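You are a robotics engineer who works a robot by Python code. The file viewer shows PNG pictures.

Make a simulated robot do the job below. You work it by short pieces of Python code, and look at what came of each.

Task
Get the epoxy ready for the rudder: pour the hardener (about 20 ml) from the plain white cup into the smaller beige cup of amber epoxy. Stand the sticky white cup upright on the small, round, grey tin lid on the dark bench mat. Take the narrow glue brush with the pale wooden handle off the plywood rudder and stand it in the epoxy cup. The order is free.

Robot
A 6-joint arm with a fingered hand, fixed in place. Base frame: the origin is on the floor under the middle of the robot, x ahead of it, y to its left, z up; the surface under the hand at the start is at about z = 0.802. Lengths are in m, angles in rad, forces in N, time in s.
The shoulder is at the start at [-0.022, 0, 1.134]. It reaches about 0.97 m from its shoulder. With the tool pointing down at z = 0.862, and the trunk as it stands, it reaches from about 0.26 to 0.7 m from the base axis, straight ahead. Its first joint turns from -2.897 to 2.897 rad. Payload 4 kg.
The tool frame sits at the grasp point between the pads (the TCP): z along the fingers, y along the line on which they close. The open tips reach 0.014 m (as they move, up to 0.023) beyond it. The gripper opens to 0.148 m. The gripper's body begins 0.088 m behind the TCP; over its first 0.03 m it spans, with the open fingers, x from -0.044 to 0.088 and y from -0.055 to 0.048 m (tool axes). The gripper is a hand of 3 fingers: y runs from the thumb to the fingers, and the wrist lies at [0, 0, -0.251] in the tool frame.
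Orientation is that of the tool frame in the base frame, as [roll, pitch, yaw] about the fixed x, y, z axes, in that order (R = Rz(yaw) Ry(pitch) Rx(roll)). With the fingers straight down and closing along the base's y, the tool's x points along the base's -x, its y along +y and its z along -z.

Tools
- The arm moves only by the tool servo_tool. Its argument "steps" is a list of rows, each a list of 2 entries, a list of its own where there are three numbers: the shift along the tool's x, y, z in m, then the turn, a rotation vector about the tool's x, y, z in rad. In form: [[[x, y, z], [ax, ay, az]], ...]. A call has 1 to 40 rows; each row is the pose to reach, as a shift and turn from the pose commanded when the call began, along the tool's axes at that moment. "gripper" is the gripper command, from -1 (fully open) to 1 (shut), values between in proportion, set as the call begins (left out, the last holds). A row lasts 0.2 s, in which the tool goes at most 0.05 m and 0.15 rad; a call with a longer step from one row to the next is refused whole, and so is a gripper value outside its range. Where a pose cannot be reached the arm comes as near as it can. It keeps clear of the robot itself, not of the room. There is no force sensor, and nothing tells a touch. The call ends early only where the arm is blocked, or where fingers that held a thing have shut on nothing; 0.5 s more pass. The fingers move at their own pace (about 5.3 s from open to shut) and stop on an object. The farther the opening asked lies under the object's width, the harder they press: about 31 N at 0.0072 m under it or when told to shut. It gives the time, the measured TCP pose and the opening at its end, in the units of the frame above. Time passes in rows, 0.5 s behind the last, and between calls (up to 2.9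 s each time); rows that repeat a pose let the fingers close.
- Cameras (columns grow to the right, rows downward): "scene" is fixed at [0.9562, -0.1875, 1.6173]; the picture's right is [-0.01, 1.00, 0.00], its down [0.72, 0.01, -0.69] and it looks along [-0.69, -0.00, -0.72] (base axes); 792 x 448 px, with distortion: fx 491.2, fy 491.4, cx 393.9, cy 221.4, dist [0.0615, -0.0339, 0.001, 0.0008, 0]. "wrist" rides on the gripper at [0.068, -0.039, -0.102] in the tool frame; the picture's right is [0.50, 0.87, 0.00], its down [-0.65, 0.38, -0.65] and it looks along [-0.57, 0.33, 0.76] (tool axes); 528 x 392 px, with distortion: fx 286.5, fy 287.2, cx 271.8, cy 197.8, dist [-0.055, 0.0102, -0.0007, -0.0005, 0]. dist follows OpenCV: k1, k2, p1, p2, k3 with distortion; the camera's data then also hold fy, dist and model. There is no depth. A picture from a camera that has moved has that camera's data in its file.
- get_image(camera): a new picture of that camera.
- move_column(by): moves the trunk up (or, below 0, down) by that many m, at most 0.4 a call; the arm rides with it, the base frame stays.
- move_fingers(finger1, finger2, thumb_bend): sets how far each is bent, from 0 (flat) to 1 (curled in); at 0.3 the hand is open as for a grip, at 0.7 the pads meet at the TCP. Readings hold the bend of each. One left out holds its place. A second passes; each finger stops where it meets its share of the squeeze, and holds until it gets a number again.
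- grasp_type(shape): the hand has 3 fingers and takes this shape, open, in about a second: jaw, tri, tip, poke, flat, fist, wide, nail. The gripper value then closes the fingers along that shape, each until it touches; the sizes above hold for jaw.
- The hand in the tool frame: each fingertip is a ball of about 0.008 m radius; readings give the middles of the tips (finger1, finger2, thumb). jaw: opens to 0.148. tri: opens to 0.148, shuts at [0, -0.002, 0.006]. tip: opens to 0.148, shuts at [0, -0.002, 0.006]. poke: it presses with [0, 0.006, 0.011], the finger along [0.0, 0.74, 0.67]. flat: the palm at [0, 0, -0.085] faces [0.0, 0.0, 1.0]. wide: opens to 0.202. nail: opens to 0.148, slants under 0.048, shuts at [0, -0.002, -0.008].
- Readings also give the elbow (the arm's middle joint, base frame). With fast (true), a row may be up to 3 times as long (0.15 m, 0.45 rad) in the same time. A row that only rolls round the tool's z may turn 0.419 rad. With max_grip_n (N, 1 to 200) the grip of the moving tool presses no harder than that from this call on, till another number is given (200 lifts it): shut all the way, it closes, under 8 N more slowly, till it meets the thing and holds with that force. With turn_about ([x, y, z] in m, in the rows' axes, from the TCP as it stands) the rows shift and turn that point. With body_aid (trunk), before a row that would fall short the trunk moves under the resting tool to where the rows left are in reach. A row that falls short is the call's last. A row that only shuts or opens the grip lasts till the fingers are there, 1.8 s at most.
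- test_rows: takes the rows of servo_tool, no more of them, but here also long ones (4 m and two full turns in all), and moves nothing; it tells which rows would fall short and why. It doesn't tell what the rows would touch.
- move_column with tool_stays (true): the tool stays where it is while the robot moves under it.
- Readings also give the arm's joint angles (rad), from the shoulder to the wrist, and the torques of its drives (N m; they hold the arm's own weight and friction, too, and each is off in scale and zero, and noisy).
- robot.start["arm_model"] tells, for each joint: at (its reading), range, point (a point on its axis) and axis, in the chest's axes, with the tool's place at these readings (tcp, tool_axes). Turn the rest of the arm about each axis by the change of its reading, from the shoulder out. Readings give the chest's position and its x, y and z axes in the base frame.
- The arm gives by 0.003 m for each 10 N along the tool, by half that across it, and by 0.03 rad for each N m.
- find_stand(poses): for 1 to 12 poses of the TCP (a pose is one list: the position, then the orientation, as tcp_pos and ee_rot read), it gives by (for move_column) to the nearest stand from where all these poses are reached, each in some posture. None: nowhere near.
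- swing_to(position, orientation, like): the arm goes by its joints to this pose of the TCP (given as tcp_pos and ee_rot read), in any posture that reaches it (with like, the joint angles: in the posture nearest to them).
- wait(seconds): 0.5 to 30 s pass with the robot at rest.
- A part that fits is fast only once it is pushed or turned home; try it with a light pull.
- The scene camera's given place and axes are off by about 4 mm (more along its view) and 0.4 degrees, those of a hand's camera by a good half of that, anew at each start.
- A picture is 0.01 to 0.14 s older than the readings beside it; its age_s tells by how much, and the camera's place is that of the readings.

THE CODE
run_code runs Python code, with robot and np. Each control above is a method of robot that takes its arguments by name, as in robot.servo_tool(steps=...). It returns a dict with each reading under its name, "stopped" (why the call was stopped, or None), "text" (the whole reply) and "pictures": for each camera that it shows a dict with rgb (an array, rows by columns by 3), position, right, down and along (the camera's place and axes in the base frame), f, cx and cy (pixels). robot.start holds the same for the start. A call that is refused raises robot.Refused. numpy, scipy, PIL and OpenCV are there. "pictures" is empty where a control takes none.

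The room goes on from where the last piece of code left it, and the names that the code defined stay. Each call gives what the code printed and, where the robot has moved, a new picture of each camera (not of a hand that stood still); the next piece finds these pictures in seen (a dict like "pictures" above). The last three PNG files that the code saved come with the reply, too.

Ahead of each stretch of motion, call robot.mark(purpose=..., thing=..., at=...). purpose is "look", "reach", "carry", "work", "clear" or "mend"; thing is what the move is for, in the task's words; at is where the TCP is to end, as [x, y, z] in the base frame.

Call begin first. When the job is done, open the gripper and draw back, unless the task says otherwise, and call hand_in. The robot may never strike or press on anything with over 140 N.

Request:
begin()

```text
The code runs in /workdir/runs/start0.
time_s: 0.0
tcp_pos: [0.3316, -0.395, 1.1089]
ee_rot: [-3.14, 0.001, -3.139]
width: 0.1479
shape: jaw
bend: [0.3, 0.3, 0.3]
fingertips: [[0.0713, 0.0417, 0.0062], [-0.0717, 0.0415, 0.0055], [0.0003, -0.0829, 0.0071]]
joint angles: [0.887, 0.367, 0.0, 1.511, 0.105, 1.187, -2.492]
joint torques: [1.85, -18.71, -0.75, -6.04, -0.08, 0.06, 0.01]
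elbow: [0.1281, -0.1306, 1.4514]
trunk travel left (down, up): [-0.282, 0.034]
chest position: [-0.0529, -0.0005, 1.1364]
chest axes: [[0.9923, 0.0002, -0.1237], [-0.0002, 1.0, 0.0], [0.1237, 0.0, 0.9923]]
at 0 s; pictures: scene, wrist
```

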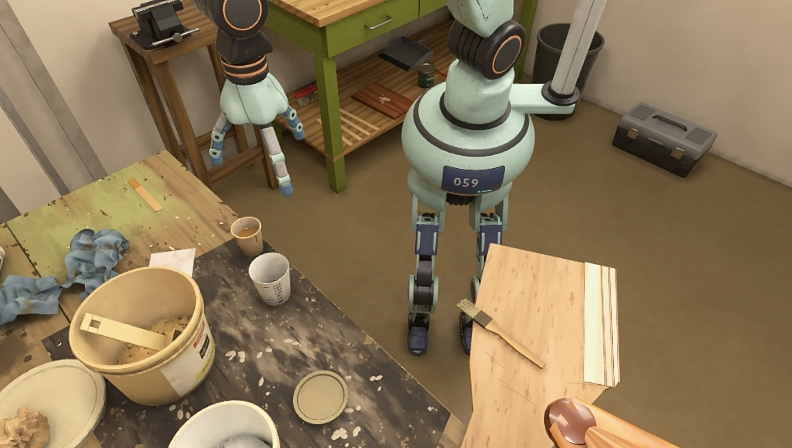

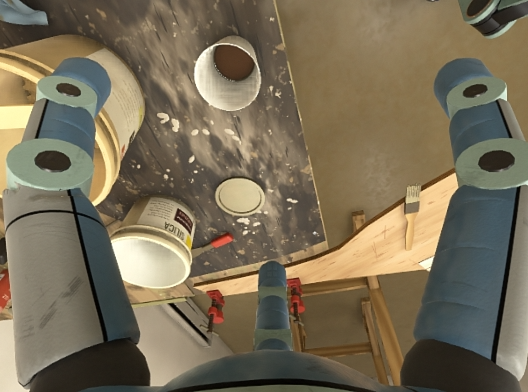

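```python
import cv2, json
from PIL import Image
st=robot.start
print(st.keys())
for k,v in st.items():
    if k not in('pictures',): print(k, v)
for c,p in st['pictures'].items():
    print(c,{k:v for k,v in p.items() if k!='rgb'})
s0=st['pictures']['scene']; w0=st['pictures']['wrist']
def crop(p,box,sc,name):
    im=Image.fromarray(p['rgb'] if isinstance(p,dict) else p).crop(box)
    im=im.resize((int(im.width*sc),int(im.height*sc)),Image.LANCZOS); im.save(name)
crop(s0,(200,190,380,440),5,'a.png')
crop(s0,(420,220,680,448),4,'b.png')
crop(w0,(0,0,528,392),2.5,'c.png')
```

```text
dict_keys(['stopped', 'text', 'time_s', 'tcp_pos', 'ee_rot', 'width', 'shape', 'bend', 'fingertips', 'joint angles', 'joint torques', 'elbow', 'trunk travel left (down, up)', 'chest position', 'chest axes', 'pictures', 'arm_model'])
stopped None
text time_s: 0.0
tcp_pos: [0.3316, -0.395, 1.1089]
ee_rot: [-3.14, 0.001, -3.139]
width: 0.1479
shape: jaw
bend: [0.3, 0.3, 0.3]
fingertips: [[0.0713, 0.0417, 0.0062], [-0.0717, 0.0415, 0.0055], [0.0003, -0.0829, 0.0071]]
joint angles: [0.887, 0.367, 0.0, 1.511, 0.105, 1.187, -2.492]
joint torques: [1.85, -18.71, -0.75, -6.04, -0.08, 0.06, 0.01]
elbow: [0.1281, -0.1306, 1.4514]
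trunk travel left (down, up): [-0.282, 0.034]
chest position: [-0.0529, -0.0005, 1.1364]
chest axes: [[0.9923, 0.0002, -0.1237], [-0.0002, 1.0, 0.0], [0.1237, 0.0, 0.9923]]
time_s 0.0
tcp_pos [0.3316, -0.395, 1.1089]
ee_rot [-3.14, 0.001, -3.139]
width 0.1479
shape jaw
bend [0.3, 0.3, 0.3]
fingertips [[0.0713, 0.0417, 0.0062], [-0.0717, 0.0415, 0.0055], [0.0003, -0.0829, 0.0071]]
joint angles [0.887, 0.367, 0.0, 1.511, 0.105, 1.187, -2.492]
joint torques [1.85, -18.71, -0.75, -6.04, -0.08, 0.06, 0.01]
elbow [0.1281, -0.1306, 1.4514]
trunk travel left (down, up) [-0.282, 0.034]
chest position [-0.0529, -0.0005, 1.1364]
chest axes [[0.9923, 0.0002, -0.1237], [-0.0002, 1.0, 0.0], [0.1237, 0.0, 0.9923]]
arm_model {'at': [0.88663, 0.36565, 0.0, 1.5118, 0.10402, 1.18682, -2.49303], 'range': [[-2.86234, 2.86234], [-1.46608, 2.05949], [0.0, 0.0], [0.03491, 2.56563], [-2.86234, 2.86234], [-2.00713, 2.00713], [-3.00197, 3.00197]], 'point': [[0.03, 0.0, -0.1675], [0.03, 0.0, 0.0], [0.0554, -0.0311, 0.1049], [0.137, -0.1313, 0.3361], [0.2109, -0.2219, 0.3389], [0.3525, -0.3955, 0.268], [0.3612, -0.3955, 0.1985]], 'axis': [[0.0, 0.0, -1.0], [0.775, 0.632, 0.0], [0.0, 0.0, 0.0], [0.775, 0.632, 0.0], [0.6025, -0.7388, -0.3019], [0.7906, 0.6043, 0.099], [0.1243, -0.0001, -0.9922]], 'slides': [False, False, False, False, False, False, False], 'tcp': [0.3837, -0.3955, 0.0192], 'tool_axes': [[-0.9922, -0.0004, -0.1243], [-0.0003, 1.0, -0.0002], [0.1243, -0.0001, -0.9922]]}
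scene {'position': array([ 0.9562, -0.1875,  1.6173]), 'right': array([-0.007,  1.   ,  0.   ]), 'down': array([ 0.7225,  0.005 , -0.6913]), 'along': array([-0.6913, -0.0048, -0.7225]), 'f': 491.2, 'cx': 393.9, 'cy': 221.4, 'fy': 491.4, 'dist': array([ 0.0615, -0.0339,  0.001 ,  0.0008,  0.    ]), 'model': 'radial', 'age_s': 0.038}
wrist {'position': array([ 0.2632, -0.4352,  1.2107]), 'right': array([-0.5001,  0.866 , -0.0009]), 'down': array([0.6541, 0.3784, 0.655 ]), 'along': array([ 0.5675,  0.327 , -0.7557]), 'f': 286.5, 'cx': 271.8, 'cy': 197.8, 'fy': 287.2, 'dist': array([-0.055 ,  0.0102, -0.0007, -0.0005,  0.    ]), 'model': 'radial', 'age_s': 0.037}
at 0 s; pictures: a.png, b.png, c.png
```

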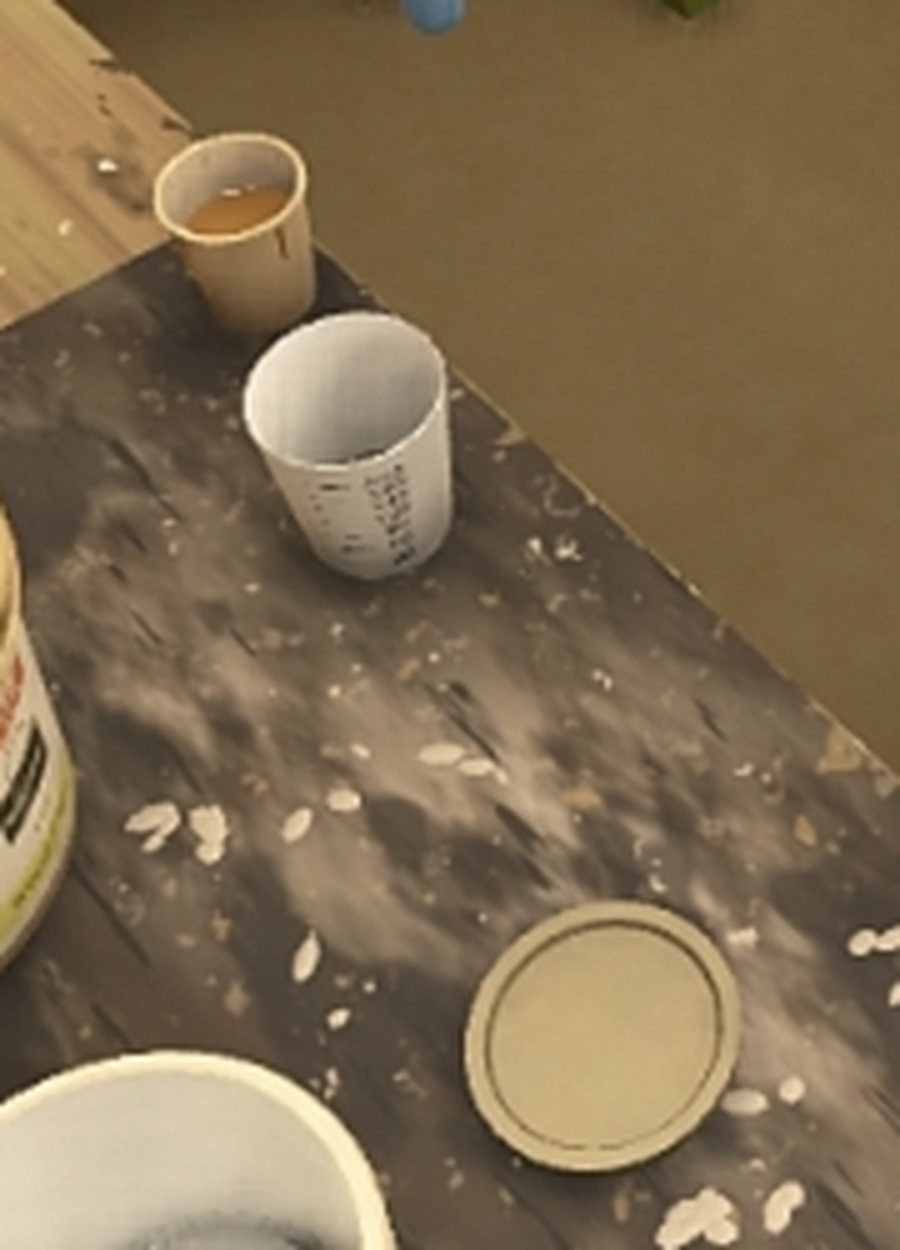

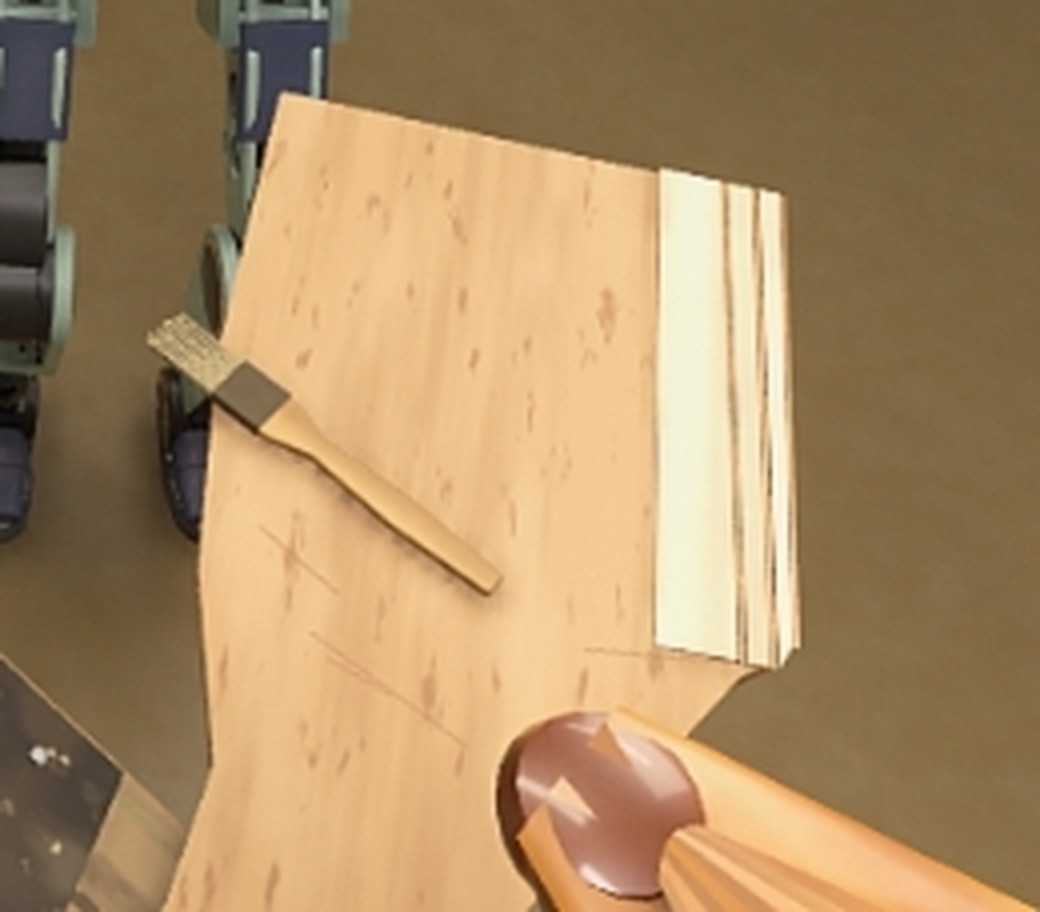

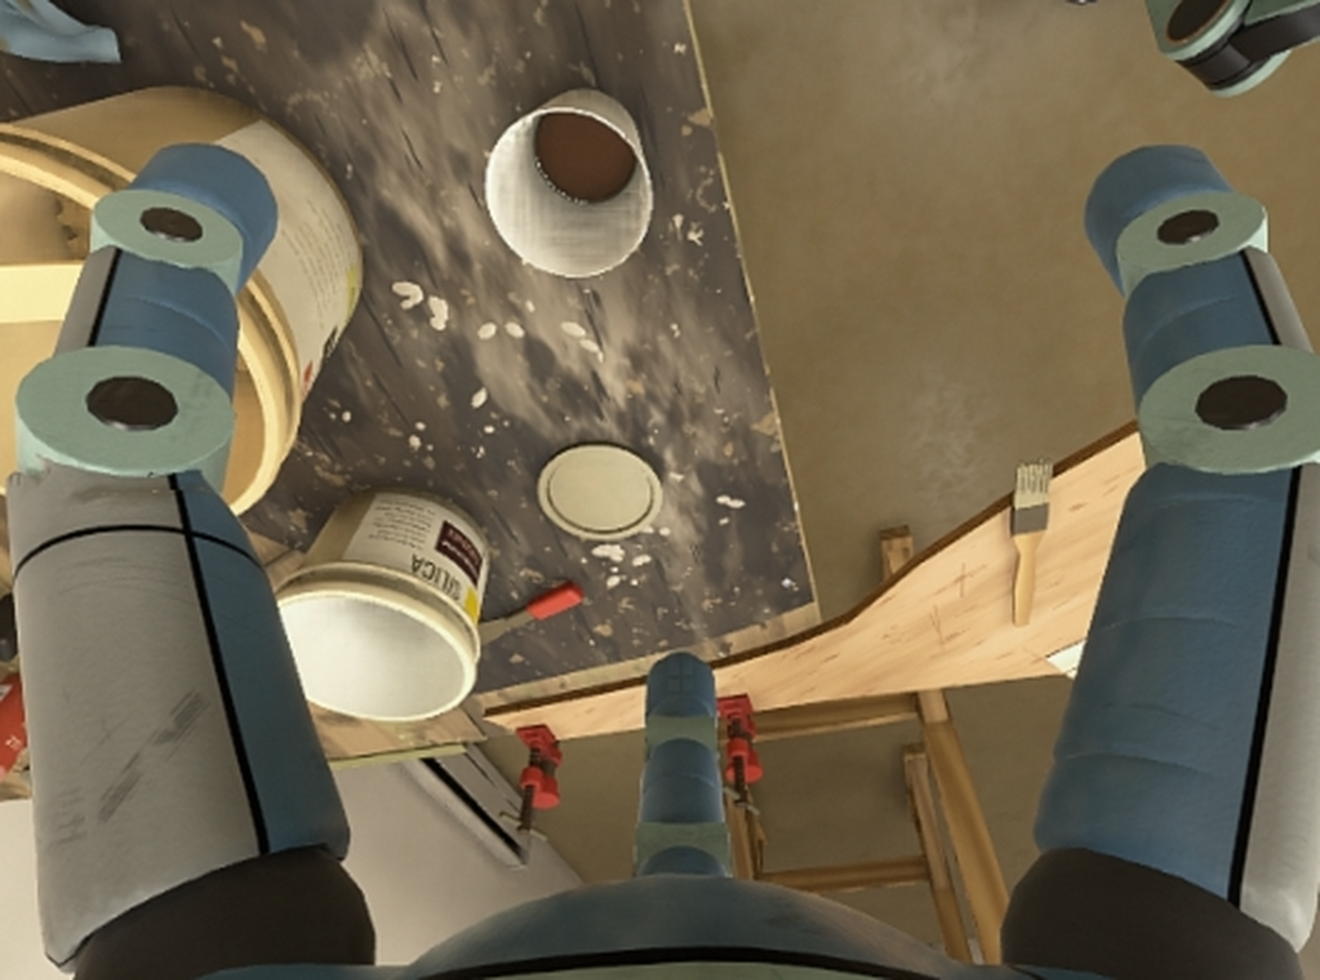

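```python
from scipy.spatial.transform import Rotation as Rot
from scipy.optimize import least_squares
np.set_printoptions(precision=4,suppress=True,linewidth=160)
def KD(p): return np.array([[p['f'],0,p['cx']],[0,p['fy'],p['cy']],[0,0,1.]]),np.array(p['dist'],float)
def RC(p):
    M=np.array([p['right'],p['down'],p['along']],float)
    u,s,vt=np.linalg.svd(M); return u@vt
def ray(p,uv):
    K,D=KD(p); n=cv2.undistortPointsIter(np.array(uv,float).reshape(-1,1,2),K,D,None,None,(3,50,1e-9)).reshape(-1,2)
    d=np.c_[n,np.ones(len(n))]@RC(p); d/=np.linalg.norm(d,axis=1)[:,None]
    return d[0] if np.ndim(uv)==1 else d
def proj(p,X):
    K,D=KD(p); Xc=(np.array(X,float).reshape(-1,3)-p['position'])@RC(p).T
    uv=cv2.projectPoints(Xc,np.zeros(3),np.zeros(3),K,D)[0].reshape(-1,2)
    return uv[0] if np.ndim(X)==1 else uv
def onz(p,uv,z):
    d=ray(p,uv); o=np.array(p['position'])
    if d.ndim==1: return o+d*(z-o[2])/d[2]
    return o+d*((z-o[2])/d[:,2])[:,None]
def tri(obs):
    A=np.zeros((3,3));b=np.zeros(3)
    for p,uv in obs:
        d=ray(p,uv);M=np.eye(3)-np.outer(d,d);A+=M;b+=M@p['position']
    X=np.linalg.solve(A,b)
    return X,[np.round(proj(p,X)-uv,1) for p,uv in obs]
def C(box0,sc,xy): # crop coords -> pixel
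    return (np.array(xy,float)+0.5)/sc-0.5+np.array(box0)
print('lid',tri([(s0,C((200,190),5,(603,1036))),(w0,C((0,0),2.5,(600,491)))]))
print('white rim',tri([(s0,C((200,190),5,(346,390))),(w0,C((0,0),2.5,(568,192)))]))
print('brush end',tri([(s0,C((420,220),4,(495,584))),(w0,C((0,0),2.5,(1021,624)))]))
print('brush tip',tri([(s0,C((420,220),4,(165,326))),(w0,C((0,0),2.5,(1036,463)))]))
print('ferrule',tri([(s0,C((420,220),4,(251,395))),(w0,C((0,0),2.5,(1030,519)))]))
print('mat corner',tri([(s0,C((420,220),4,(124,772))),(w0,C((0,0),2.5,(812,601)))]))
print('speck',tri([(s0,C((200,190),5,(306,957))),(w0,C((0,0),2.5,(479,397)))]))
print('speck',tri([(s0,C((200,190),5,(343,800))),(w0,C((0,0),2.5,(515,329)))]))
print('speck',tri([(s0,C((200,190),5,(297,823))),(w0,C((0,0),2.5,(487,331)))]))
crop(s0,(220,205,305,315),10,'a.png')
crop(w0,(180,25,280,125),9,'b.png')
crop(s0,(445,285,560,380),9,'c.png')
```

```text
lid (array([ 0.5922, -0.3145,  0.8076]), [array([ 0.1, -0. ]), array([-0.1, -0. ])])
white rim (array([ 0.3786, -0.4267,  0.8863]), [array([ 0.2, -0. ]), array([-0.4, -0.1])])
brush end (array([0.538 , 0.0693, 0.8173]), [array([-0.5,  0.5]), array([0.6, 0.2])])
brush tip (array([ 0.4057, -0.0618,  0.8183]), [array([-0.3,  0.3]), array([0.4, 0.1])])
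ferrule (array([ 0.4451, -0.0251,  0.8198]), [array([-0.3,  0.3]), array([0.4, 0.1])])
mat corner (array([ 0.6165, -0.0975,  0.8031]), [array([-0.9,  0.7]), array([0.9, 0.2])])
speck (array([ 0.5619, -0.4211,  0.8029]), [array([ 0.4, -0.1]), array([-0.4, -0. ])])
speck (array([ 0.5021, -0.4191,  0.8031]), [array([ 0.6, -0.1]), array([-0.7, -0.1])])
speck (array([ 0.5117, -0.4339,  0.8039]), [array([ 0.5, -0.1]), array([-0.6, -0.1])])
at 0 s; pictures: a.png, b.png, c.png
```

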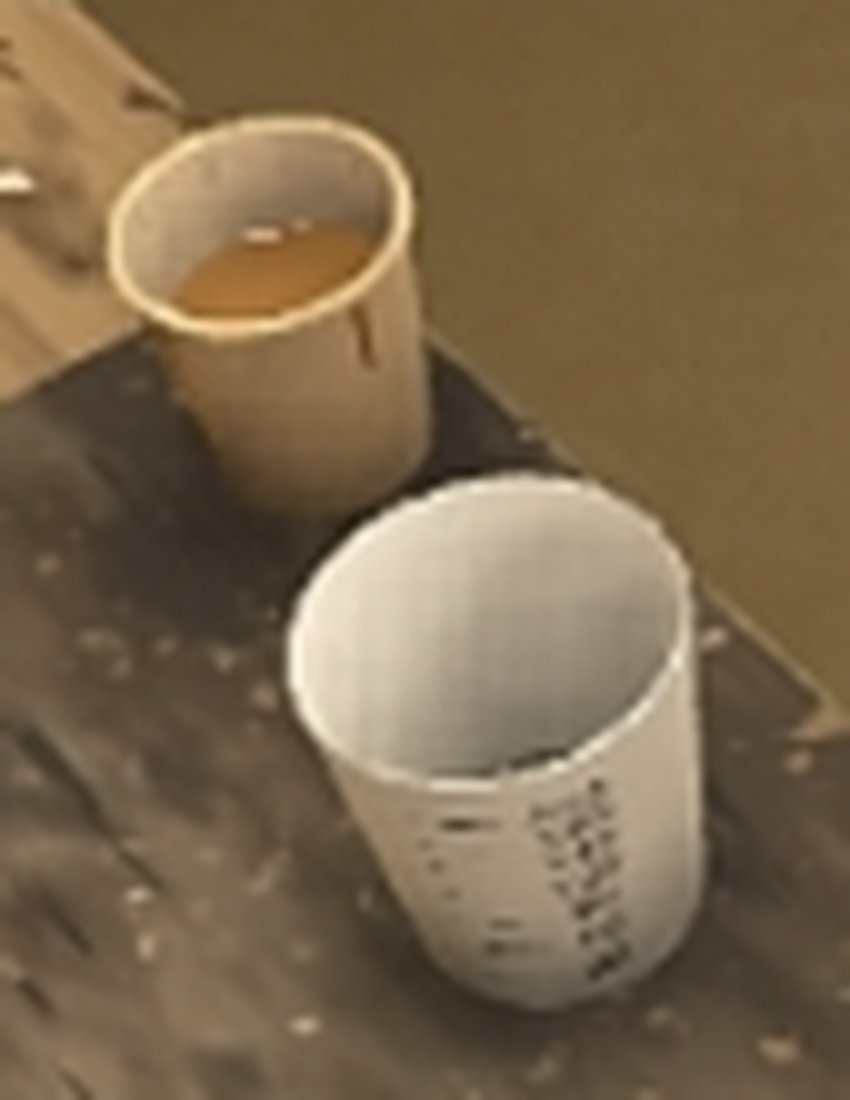

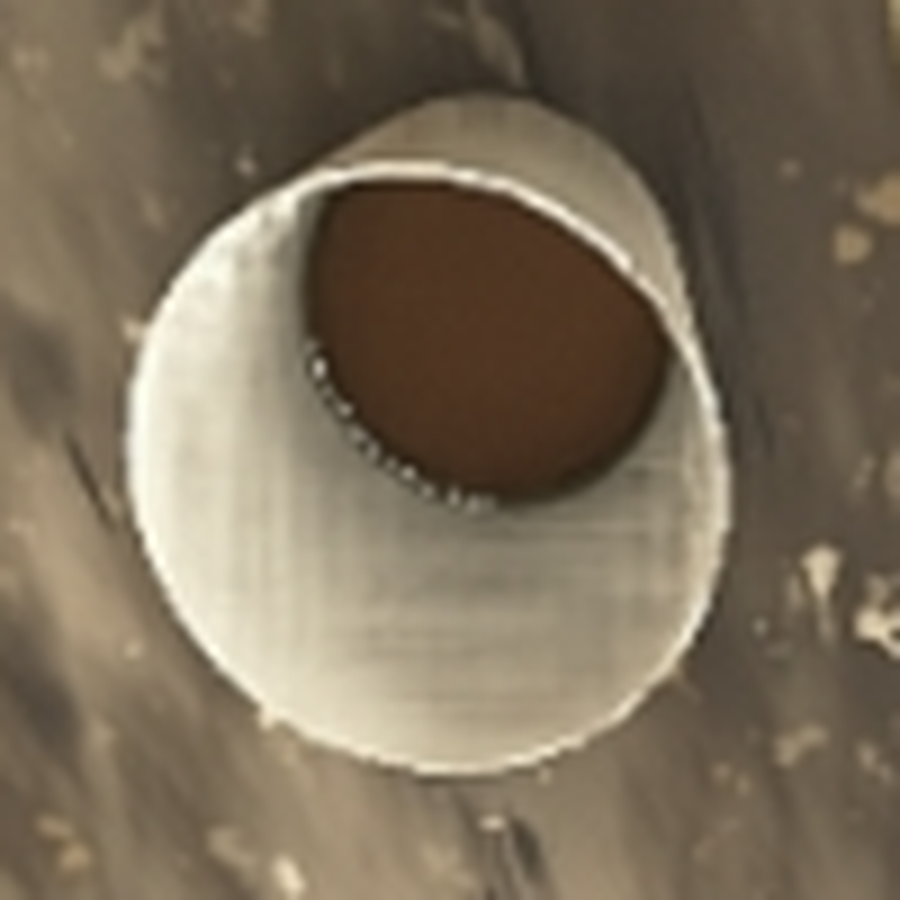

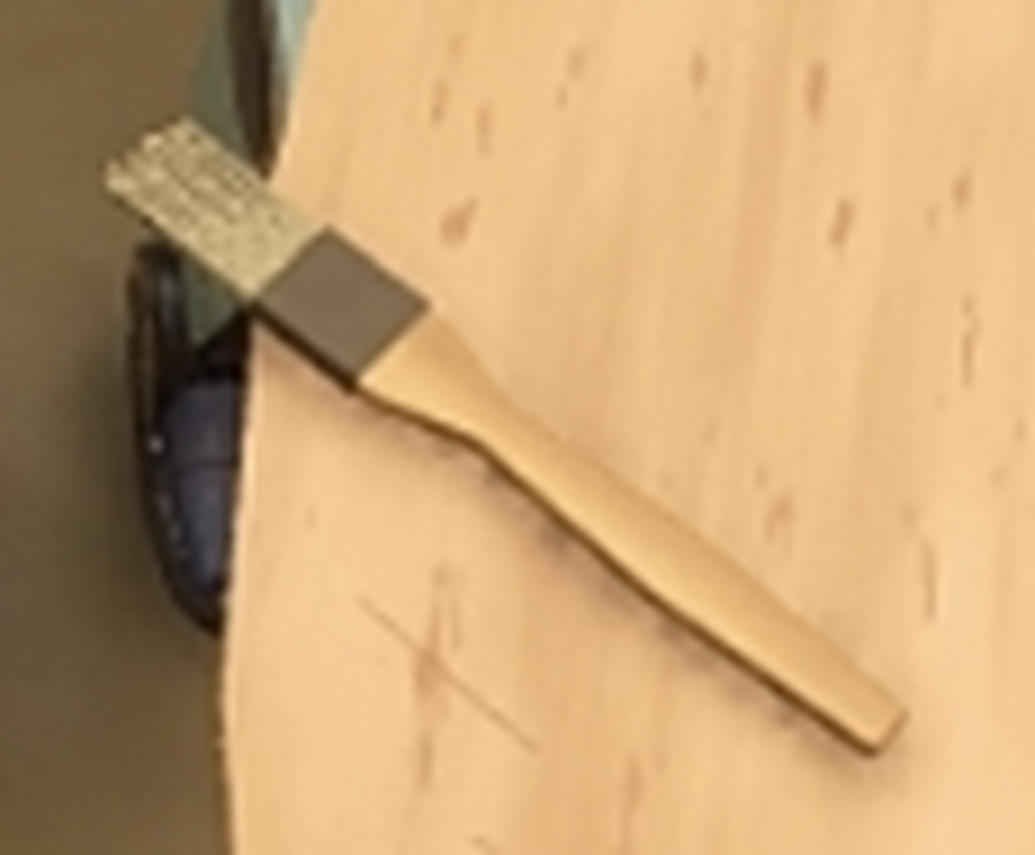

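```python
def circ(c,r,n=90):
    t=np.linspace(0,2*np.pi,n); return np.c_[c[0]+r*np.cos(t),c[1]+r*np.sin(t),np.full(n,c[2])]
def cres(p,uv,c,r):
    P=onz(p,np.array(uv),c[2]); return (np.linalg.norm(P[:,:2]-np.array(c[:2]),axis=1)-r)*p['f']/np.linalg.norm(np.array(c)-p['position'])
ZT=0.803
w_rim_s=C((220,205),10,[(291,660),(320,580),(400,510),(530,476),(620,502),(688,590),(672,680),(600,750),(480,785),(380,772),(315,725)])
w_bot_s=C((220,205),10,[(450,975),(500,1005),(550,1012),(620,990),(680,935),(703,880)])
w_rim_w=C((180,25),9,[(130,440),(160,320),(230,225),(320,175),(410,162),(520,190),(620,255),(700,370),(730,500),(700,620),(620,715),(460,775),(330,745),(230,680),(155,560)])
w_bot_w=C((180,25),9,[(420,110),(490,90),(560,112),(620,160)])
def f(x):
    return np.r_[cres(s0,w_rim_s,[x[0],x[1],x[2]],x[3]),cres(w0,w_rim_w,[x[0],x[1],x[2]],x[3]),cres(s0,w_bot_s,[x[0],x[1],ZT],x[4]),cres(w0,w_bot_w,[x[0],x[1],ZT],x[4])]
r=least_squares(f,[.38,-.43,.886,.04,.03]);print('white',r.x,np.abs(r.fun).max()); WC=r.x
e_rim_s=C((220,205),10,[(110,250),(135,185),(200,135),(290,116),(370,135),(412,205),(390,265),(320,315),(230,336),(160,322),(122,292)])
e_bot_s=C((220,205),10,[(235,490),(270,512),(310,517),(350,510),(400,482),(428,440)])
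def f(x):
    return np.r_[cres(s0,e_rim_s,[x[0],x[1],x[2]],x[3]),cres(s0,e_bot_s,[x[0],x[1],ZT],x[4])]
r=least_squares(f,[.28,-.5,.87,.03,.02]);print('epoxy',r.x,np.abs(r.fun).max()); EC=r.x
lid_s=C((200,190),5,[(465,1050),(490,970),(550,917),(620,900),(690,925),(738,1010),(715,1100),(660,1152),(590,1171),(520,1150),(478,1100)])
lid_w=C((0,0),2.5,[(538,490),(555,457),(598,443),(645,460),(662,495),(645,527),(603,540),(555,522)])
def f(x): return np.r_[cres(s0,lid_s,x[:3],x[3]),cres(w0,lid_w,x[:3],x[3])]
r=least_squares(f,[.59,-.31,.807,.05]);print('lid',r.x,np.abs(r.fun).max()); LID=r.x
def overlay(p,curves,box,sc,name):
    im=Image.fromarray(p['rgb']).crop(box); im=np.array(im.resize((int(im.width*sc),int(im.height*sc)),Image.LANCZOS))
    cols=[(255,0,0),(0,255,0),(0,120,255),(255,0,255),(0,255,255),(255,255,0)]
    for i,X in enumerate(curves):
        uv=(proj(p,np.array(X).reshape(-1,3))-np.array(box[:2])+.5)*sc-.5
        for q in uv:
            if np.all(np.abs(q)<1e4): cv2.circle(im,(int(round(q[0])),int(round(q[1]))),1 if len(uv)>8 else 4,cols[i%6],-1)
    Image.fromarray(im).save(name)
overlay(s0,[circ(WC[:3],WC[3]),circ([WC[0],WC[1],ZT],WC[4]),circ(EC[:3],EC[3]),circ([EC[0],EC[1],ZT],EC[4]),circ([EC[0],EC[1],0.845],0.026)],(220,205,305,315),10,'a.png')
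for n,uv in dict(tipA=(107,172),tipB=(185,118),fA=(258,297),fB=(330,228),fC=(430,303),fD=(357,374),neckA=(475,432),neckB=(510,405),midA=(640,578),midB=(690,525),endA=(875,748),endB=(908,713)).items():
    print(n,onz(s0,C((445,285),9,uv),0.819))
print('rudder',[onz(s0,C((420,220),4,uv),0.811) for uv in [(283,93),(783,192),(798,650),(198,580),(212,765)]])
print('bucket rim',onz(s0,np.array([(70,335),(150,266),(203,310),(185,350),(110,375),(190,280)],float),0.95))
crop(s0,(0,0,792,448),2,'b.png')
crop(w0,(370,160,470,280),9,'c.png')
```

```text
white [ 0.3799 -0.4253  0.8887  0.0366  0.0268] 1.2373482289018067
epoxy [ 0.2599 -0.4996  0.8709  0.0308  0.0221] 0.34865481251814173
lid [ 0.5918 -0.3141  0.8115  0.0461] 0.5443840165396933
tipA [ 0.4115 -0.0704  0.819 ]
tipB [ 0.3974 -0.0523  0.819 ]
fA [ 0.4424 -0.0414  0.819 ]
fB [ 0.4252 -0.0243  0.819 ]
fC [ 0.4434 -0.0057  0.819 ]
fD [ 0.4606 -0.023   0.819 ]
neckA [ 0.4739 -0.0006  0.819 ]
neckB [0.4675 0.0074 0.819 ]
midA [0.5063 0.0273 0.819 ]
midB [0.4944 0.0393 0.819 ]
endA [0.5417 0.0663 0.819 ]
endB [0.5344 0.0741 0.819 ]
rudder [array([0.2478, 0.0174, 0.811 ]), array([0.3131, 0.2645, 0.811 ]), array([0.5616, 0.1944, 0.811 ]), array([ 0.5338, -0.0576,  0.811 ]), array([ 0.6154, -0.0603,  0.811 ])]
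bucket rim [[ 0.5587 -0.6811  0.95  ]
 [ 0.4259 -0.6086  0.95  ]
 [ 0.5146 -0.4943  0.95  ]
 [ 0.5845 -0.5012  0.95  ]
 [ 0.6233 -0.595   0.95  ]
 [ 0.4556 -0.5323  0.95  ]]
at 0 s; pictures: a.png, b.png, c.png
```

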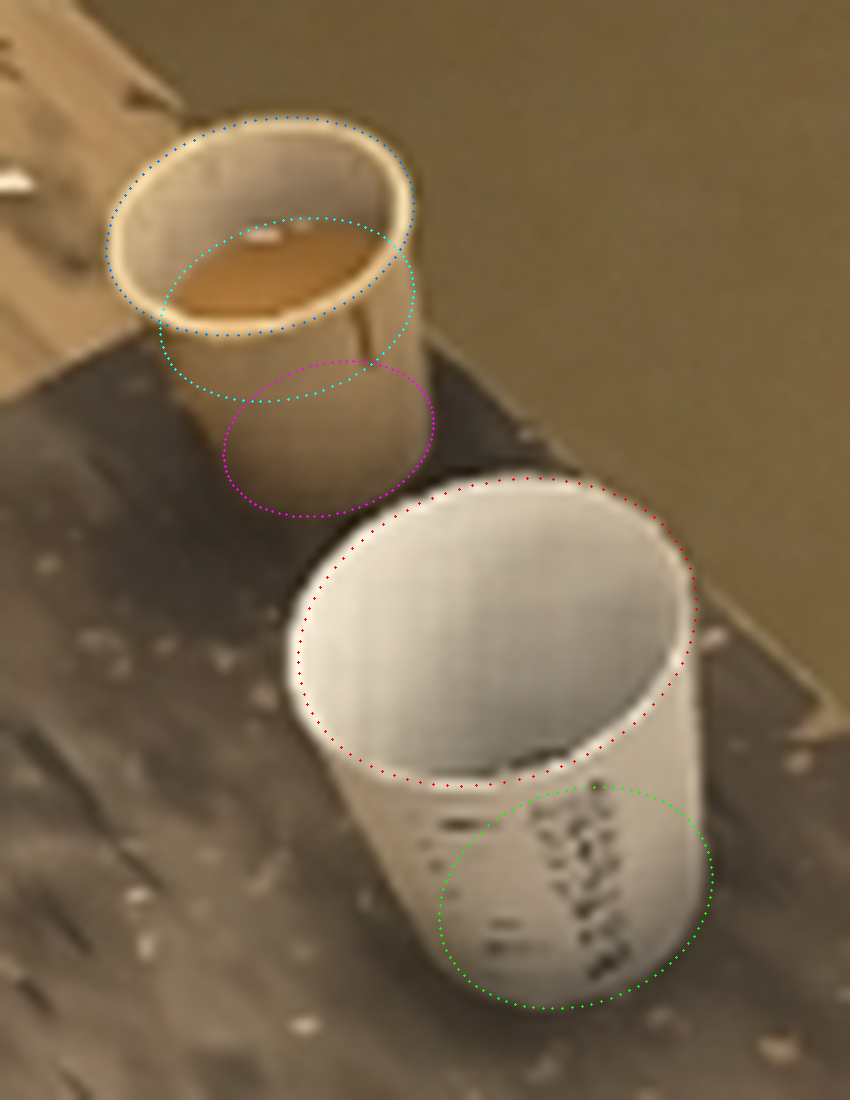

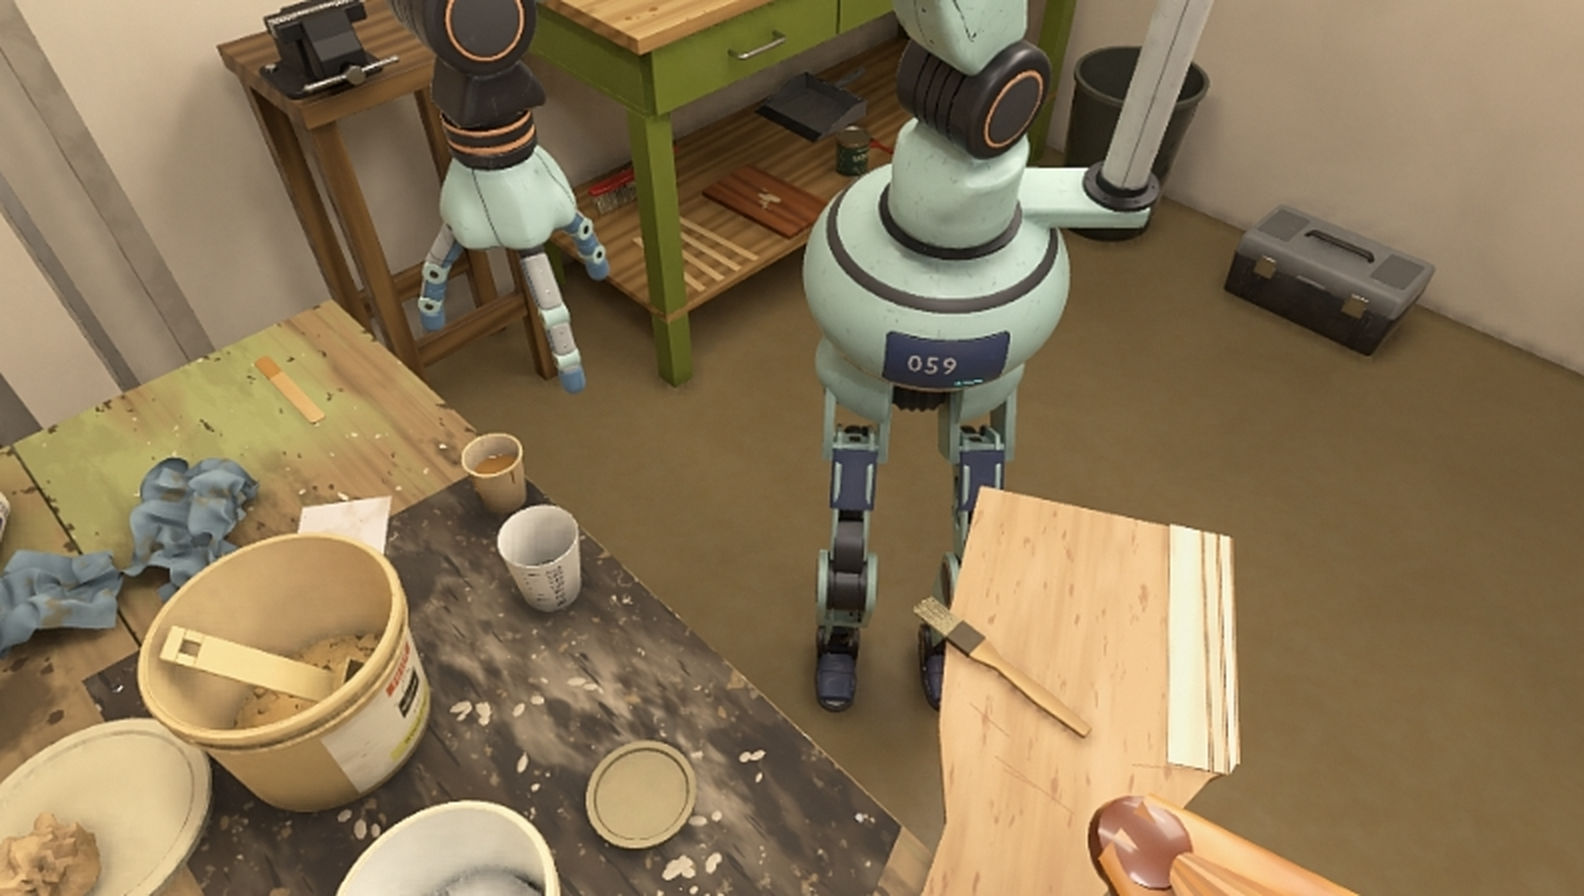

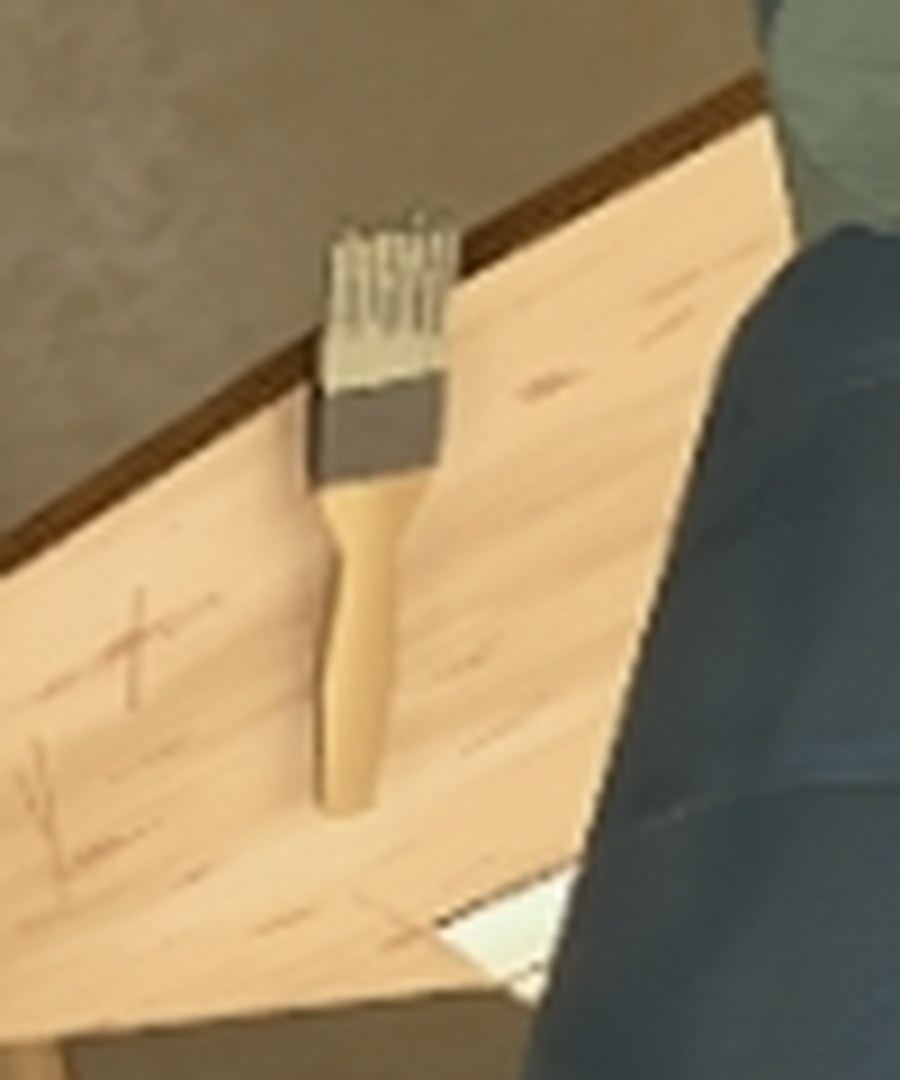

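```python
def pose(r): return np.array(r['tcp_pos'],float),Rot.from_euler('xyz',r['ee_rot']).as_matrix()
P0,R0=pose(st)
def totool(p,P,R): 
    q=dict(p); q['position']=R.T@(p['position']-P)
    for k in('right','down','along'): q[k]=R.T@p[k]
    return q
wt=totool(w0,P0,R0); print(wt['position'])
# thumb: plane x=off
for off in (0.0,0.009,0.011):
  for n,uv in dict(j3=(171,224),j2=(132,402),tip=(200,190)).items():
    d=ray(wt,C((0,0),2.5,uv)); o=wt['position']; print(off,n,o+d*(off-o[0])/d[0])
crop(s0,(190,30,320,210),6,'a.png')
tips=[P0+R0@np.array(t) for t in st['fingertips']]
overlay(s0,[tips,[P0+R0@np.array([0,0,z]) for z in (0,-.085,-.136,-.251)],[P0+R0@np.array([0,-y,-.085]) for y in (.03,.04,.05)]],(190,0,320,210),5,'a.png')
d=ray(s0,np.array([570,420.])); pts=[s0['position']+d*t for t in np.arange(0.1,0.95,0.05)]
for q in pts: print(q,proj(w0,q))
am=st['arm_model']
AP=np.array(am['point']);AX=np.array(am['axis']);AQ=np.array(am['at']);RNG=np.array(am['range'])
def chest(r): return np.array(r['chest position']),np.array(r['chest axes']).T
def fk(q,ch,allp=False):
    R=np.eye(3);t=np.zeros(3);pts=[]
    for i in range(7):
        pts.append(R@AP[i]+t)
        if np.linalg.norm(AX[i])<.5: continue
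        Ri=Rot.from_rotvec(AX[i]/np.linalg.norm(AX[i])*(q[i]-AQ[i])).as_matrix()
        t=t+R@(AP[i]-Ri@AP[i]);R=R@Ri
    P=ch[0]+ch[1]@(R@np.array(am['tcp'])+t);Rt=ch[1]@R@np.array(am['tool_axes']).T
    if allp: return P,Rt,np.array([ch[0]+ch[1]@p for p in pts])
    return P,Rt
CH=chest(st);print(fk(AQ,CH,True))
IDX=[0,1,3,4,5,6]
def ik(P,R,q0,ch):
    def f(x):
        q=np.zeros(7);q[IDX]=x;p,r=fk(q,ch)
        return np.r_[p-P,0.3*Rot.from_matrix(r@R.T).as_rotvec(),1e-4*(x-np.array(q0)[IDX])]
    x0=np.clip(np.array(q0)[IDX],RNG[IDX,0]+1e-4,RNG[IDX,1]-1e-4)
    s=least_squares(f,x0,bounds=(RNG[IDX,0],RNG[IDX,1]));q=np.zeros(7);q[IDX]=s.x
    return q,np.linalg.norm(s.fun[:6])
print('table corner',onz(s0,np.array([(165,150),(0,222),(265,240),(450,412)],float),0.802))
print('stand feet',onz(s0,np.array([(273,187),(205,190),(338,192),(105,177)],float),0.0))
```

```text
[ 0.0684 -0.0402 -0.1018]
0.0 j3 [ 0.     -0.0863  0.0003]
0.0 j2 [ 0.     -0.0721 -0.0357]
0.0 tip [ 0.     -0.0881  0.0125]
0.009 j3 [ 0.009  -0.0802 -0.0131]
0.009 j2 [ 0.009  -0.0679 -0.0444]
0.009 tip [ 0.009  -0.0818 -0.0026]
0.011 j3 [ 0.011  -0.0788 -0.0161]
0.011 j2 [ 0.011  -0.067  -0.0463]
0.011 tip [ 0.011  -0.0804 -0.0059]
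[ 0.9203 -0.1566  1.5292] [  82.6314 1791.2902]
[ 0.9023 -0.1412  1.4852] [ 180.5888 1177.3255]
[ 0.8844 -0.1257  1.4412] [226.0086 905.6889]
[ 0.8664 -0.1103  1.3971] [253.075  764.1049]
[ 0.8485 -0.0948  1.3531] [272.855  676.3256]
[ 0.8305 -0.0794  1.309 ] [289.1344 613.0525]
[ 0.8126 -0.0639  1.265 ] [303.2879 562.3588]
[ 0.7946 -0.0485  1.221 ] [315.8677 519.1049]
[ 0.7767 -0.033   1.1769] [327.1404 480.9207]
[ 0.7587 -0.0176  1.1329] [337.2725 446.6093]
[ 0.7408 -0.0022  1.0889] [346.3922 415.4898]
[0.7228 0.0133 1.0448] [354.6105 387.1183]
[0.7049 0.0287 1.0008] [362.027  361.1682]
[0.6869 0.0442 0.9568] [368.7318 337.3763]
[0.669  0.0596 0.9127] [374.8055 315.519 ]
[0.651  0.0751 0.8687] [380.3203 295.4012]
[0.6331 0.0905 0.8246] [385.3397 276.8497]
(array([ 0.3303, -0.3959,  1.108 ]), array([[-0.9999, -0.0005,  0.0006],
       [-0.0006,  1.    , -0.0001],
       [-0.0006, -0.0002, -0.9999]]), array([[-0.0439, -0.0005,  0.9665],
       [-0.0231, -0.0005,  1.1327],
       [ 0.0151, -0.0316,  1.2336],
       [ 0.1246, -0.1318,  1.453 ],
       [ 0.1983, -0.2224,  1.4466],
       [ 0.3301, -0.3959,  1.3587],
       [ 0.3302, -0.3959,  1.2887]]))
table corner [[-0.0802 -0.7978  0.802 ]
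 [ 0.1832 -1.0768  0.802 ]
 [ 0.2348 -0.4773  0.802 ]
 [ 0.6139 -0.0967  0.802 ]]
stand feet [[-0.819  -0.7884  0.    ]
 [-0.7945 -1.1095  0.    ]
 [-0.7858 -0.4697  0.    ]
 [-0.8837 -1.6178  0.    ]]
at 0 s; pictures: a.png
```

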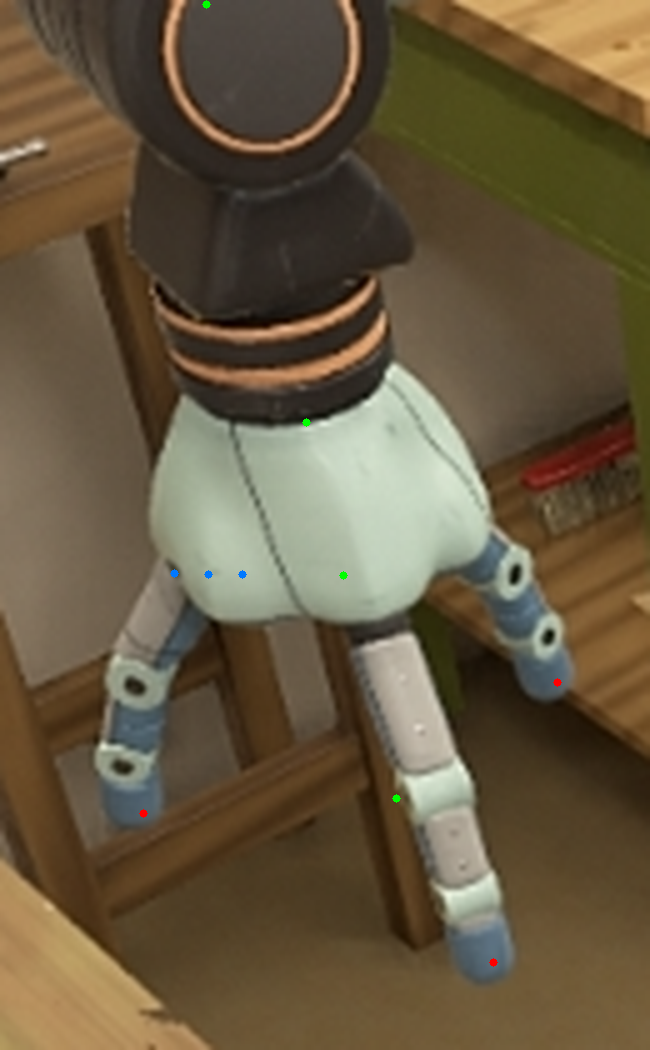

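```python
def Rz(a): return Rot.from_euler('z',a).as_matrix()
RD=np.array([[-1,0,0],[0,1,0],[0,0,-1.]])
rad=np.radians
def pourpose(Rg,az,th,lip_w,lip_t):
    m=np.array([np.cos(az),np.sin(az),0]);ax=np.cross([0,0,1],m)
    R=Rot.from_rotvec(ax*th).as_matrix()@Rg
    return lip_w-R@lip_t,R
for azd,gap in((60,90),(75,90),(90,90),(117,90),(150,330),(180,330)):
    dy=rad(azd-gap);Rg=Rz(dy)@RD
    m=np.array([np.cos(rad(azd)),np.sin(rad(azd)),0])
    lip_t=Rg.T@(m*0.0366+np.array([0,0,0.012]))
    q=AQ.copy();q[6]-=dy
    print('az',azd)
    for th in range(0,121,5):
        lw=np.array([EC[0],EC[1],0.892+max(0,0.09*np.cos(rad(th+7)))])-0.008*m
        P,R=pourpose(Rg,rad(azd),rad(th),lw,lip_t)
        q,e=ik(P,R,q,CH)
        if th%10==0: print(th,np.round(q[IDX],2),round(e,4),np.round(fk(q,CH,True)[2][5],3))
```

```text
az 60
0 [ 1.14  0.71  1.38  0.13  1.   -2.26] 0.0 [ 0.238 -0.538  1.22 ]
10 [ 1.08  0.65  1.49 -0.05  0.85 -2.08] 0.0 [ 0.259 -0.502  1.22 ]
20 [ 1.01  0.61  1.58 -0.31  0.74 -1.84] 0.0 [ 0.279 -0.466  1.209]
30 [ 0.94  0.6   1.67 -0.62  0.68 -1.51] 0.0 [ 0.3   -0.431  1.189]
40 [ 0.87  0.61  1.73 -0.96  0.71 -1.15] 0.0 [ 0.319 -0.398  1.16 ]
50 [ 0.8   0.66  1.78 -1.23  0.8  -0.85] 0.0 [ 0.336 -0.368  1.123]
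60 [ 0.74  0.73  1.79 -1.41  0.95 -0.62] 0.0 [ 0.35  -0.343  1.078]
70 [ 0.69  0.83  1.78 -1.53  1.12 -0.46] 0.0 [ 0.362 -0.323  1.028]
80 [ 0.64  0.95  1.73 -1.59  1.3  -0.36] 0.0 [ 0.37  -0.308  0.974]
90 [ 0.62  1.06  1.68 -1.64  1.48 -0.3 ] 0.0 [ 0.375 -0.3    0.929]
100 [ 0.61  1.16  1.6  -1.68  1.65 -0.27] 0.0 [ 0.377 -0.297  0.887]
110 [ 0.61  1.27  1.52 -1.72  1.82 -0.25] 0.0 [ 0.374 -0.301  0.845]
120 [ 0.63  1.38  1.41 -1.78  1.98 -0.27] 0.0 [ 0.368 -0.312  0.804]
az 75
0 [ 1.13  0.73  1.34  0.13  1.02 -2.5 ] 0.0 [ 0.248 -0.543  1.22 ]
10 [ 1.08  0.65  1.49 -0.02  0.82 -2.37] 0.0 [ 0.259 -0.502  1.22 ]
20 [ 1.02  0.59  1.62 -0.25  0.64 -2.13] 0.0 [ 0.27  -0.462  1.209]
30 [ 0.96  0.56  1.74 -0.64  0.51 -1.73] 0.0 [ 0.28  -0.423  1.189]
40 [ 0.9   0.57  1.84 -1.15  0.51 -1.19] 0.0 [ 0.29  -0.386  1.16 ]
50 [ 0.83  0.6   1.91 -1.55  0.62 -0.74] 0.0 [ 0.299 -0.353  1.123]
60 [ 0.77  0.67  1.96 -1.78  0.81 -0.46] 0.0 [ 0.307 -0.325  1.078]
70 [ 0.72  0.77  1.96 -1.89  1.03 -0.28] 0.0 [ 0.313 -0.303  1.028]
80 [ 0.68  0.9   1.93 -1.93  1.25 -0.17] 0.0 [ 0.317 -0.286  0.974]
90 [ 0.65  1.01  1.89 -1.94  1.45 -0.11] 0.0 [ 0.32  -0.277  0.929]
100 [ 0.64  1.12  1.82 -1.95  1.64 -0.07] 0.0 [ 0.32  -0.274  0.887]
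110 [ 0.64  1.23  1.72 -1.96  1.82 -0.06] 0.0 [ 0.319 -0.278  0.845]
120 [ 0.65  1.34  1.61 -1.98  1.99 -0.06] 0.0 [ 0.316 -0.29   0.804]
az 90
0 [ 1.11  0.75  1.3   0.13  1.04 -2.74] 0.0 [ 0.26  -0.544  1.22 ]
10 [ 1.08  0.65  1.48  0.04  0.79 -2.66] 0.0 [ 0.26  -0.502  1.22 ]
20 [ 1.04  0.58  1.65 -0.14  0.55 -2.48] 0.0 [ 0.26  -0.46   1.209]
30 [ 0.99  0.54  1.79 -0.56  0.35 -2.04] 0.0 [ 0.26  -0.42   1.189]
40 [ 0.94  0.53  1.92 -1.43  0.31 -1.15] 0.0 [ 0.26  -0.382  1.16 ]
50 [ 0.89  0.56  2.02 -2.02  0.49 -0.51] 0.0 [ 0.26  -0.348  1.123]
60 [ 0.84  0.63  2.08 -2.23  0.75 -0.24] 0.0 [ 0.26  -0.319  1.078]
70 [ 0.79  0.74  2.11 -2.3   1.02 -0.1 ] 0.0 [ 0.26  -0.296  1.028]
80 [ 0.75  0.87  2.09 -2.31  1.28 -0.01] 0.0 [ 0.26  -0.279  0.974]
90 [ 0.72  0.99  2.05 -2.29  1.5   0.05] 0.0 [ 0.26  -0.269  0.929]
100 [ 0.71  1.11  1.98 -2.26  1.71  0.08] 0.0 [ 0.26  -0.266  0.887]
110 [ 0.71  1.22  1.88 -2.24  1.89  0.1 ] 0.0 [ 0.26  -0.271  0.845]
120 [ 0.71  1.31  1.76 -2.22  2.01  0.09] 0.0143 [ 0.269 -0.283  0.813]
az 117
0 [ 1.03  0.76  1.27  0.03  1.05 -3.  ] 0.0352 [ 0.307 -0.523  1.219]
10 [ 1.02  0.65  1.49  0.01  0.77 -3.  ] 0.0303 [ 0.287 -0.486  1.218]
20 [ 1.02  0.57  1.67 -0.    0.48 -3.  ] 0.0243 [ 0.264 -0.451  1.207]
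30 [ 1.02  0.52  1.84 -0.01  0.19 -3.  ] 0.0174 [ 0.24  -0.418  1.187]
40 [ 1.05  0.51  1.99 -0.42 -0.12 -2.62] 0.0 [ 0.207 -0.395  1.16 ]
50 [ 1.04  0.54  2.11 -0.05 -0.44 -2.98] 0.0 [ 0.191 -0.365  1.123]
60 [ 1.03  0.61  2.19 -0.01 -0.77 -3.  ] 0.0043 [ 0.175 -0.341  1.079]
70 [ 1.02  0.73  2.24  0.03 -1.11 -3.  ] 0.009 [ 0.163 -0.32   1.029]
80 [ 0.99  0.88  2.23  0.09 -1.42 -3.  ] 0.0094 [ 0.158 -0.303  0.974]
90 [ 0.96  1.01  2.19  0.14 -1.69 -3.  ] 0.0063 [ 0.156 -0.293  0.928]
100 [ 0.95  1.13  2.12  0.18 -1.9  -3.  ] 0.0021 [ 0.154 -0.291  0.886]
110 [ 0.94  1.21  2.02  0.23 -2.01 -3.  ] 0.0193 [ 0.166 -0.301  0.858]
120 [ 0.9   1.25  1.9   0.3  -2.01 -2.99] 0.06 [ 0.192 -0.318  0.841]
az 150
0 [1.04 0.74 1.3  0.12 1.04 0.47] 0.0 [ 0.299 -0.522  1.22 ]
10 [1.07 0.65 1.48 0.27 0.81 0.33] 0.0 [ 0.262 -0.501  1.22 ]
20 [1.11 0.59 1.65 0.53 0.61 0.08] 0.0 [ 0.226 -0.48   1.209]
30 [ 1.15  0.56  1.79  0.98  0.49 -0.38] 0.0 [ 0.191 -0.46   1.189]
40 [ 1.19  0.56  1.92  1.56  0.5  -0.98] 0.0 [ 0.158 -0.441  1.16 ]
50 [ 1.23  0.6   2.01  1.98  0.66 -1.43] 0.0 [ 0.129 -0.424  1.123]
60 [ 1.26  0.68  2.08  2.2   0.9  -1.69] 0.0 [ 0.104 -0.409  1.078]
70 [ 1.28  0.79  2.1   2.31  1.16 -1.84] 0.0 [ 0.083 -0.398  1.028]
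80 [ 1.29  0.93  2.08  2.35  1.42 -1.94] 0.0 [ 0.069 -0.389  0.974]
90 [ 1.3   1.06  2.04  2.37  1.64 -2.  ] 0.0 [ 0.06  -0.384  0.929]
100 [ 1.29  1.17  1.97  2.39  1.85 -2.03] 0.0 [ 0.058 -0.383  0.887]
110 [ 1.28  1.27  1.87  2.41  2.01 -2.03] 0.0075 [ 0.061 -0.389  0.85 ]
120 [ 1.28  1.31  1.76  2.4   2.01 -1.99] 0.0523 [ 0.065 -0.419  0.839]
az 180
0 [ 1.01  0.7   1.38  0.12  1.   -0.03] 0.0 [ 0.305 -0.5    1.22 ]
10 [ 1.07  0.65  1.49  0.34  0.89 -0.22] 0.0 [ 0.262 -0.5    1.22 ]
20 [ 1.13  0.63  1.58  0.6   0.82 -0.48] 0.0 [ 0.221 -0.5    1.209]
30 [ 1.2   0.63  1.66  0.89  0.81 -0.78] 0.0 [ 0.18  -0.5    1.189]
40 [ 1.26  0.66  1.73  1.16  0.86 -1.06] 0.0 [ 0.142 -0.5    1.16 ]
50 [ 1.31  0.72  1.77  1.37  0.97 -1.3 ] 0.0 [ 0.109 -0.5    1.123]
60 [ 1.36  0.8   1.78  1.53  1.12 -1.49] 0.0 [ 0.079 -0.5    1.078]
70 [ 1.39  0.91  1.77  1.63  1.29 -1.62] 0.0 [ 0.056 -0.5    1.028]
80 [ 1.41  1.04  1.72  1.7   1.46 -1.72] 0.0 [ 0.039 -0.5    0.974]
90 [ 1.42  1.15  1.66  1.76  1.64 -1.77] 0.0 [ 0.029 -0.5    0.929]
100 [ 1.41  1.25  1.59  1.81  1.81 -1.79] 0.0 [ 0.026 -0.5    0.887]
110 [ 1.39  1.36  1.5   1.88  1.98 -1.79] 0.0 [ 0.031 -0.5    0.845]
120 [ 1.38  1.4   1.43  1.94  2.01 -1.75] 0.0401 [ 0.039 -0.508  0.832]
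at 0 s; pictures: none, as the robot has not moved
```

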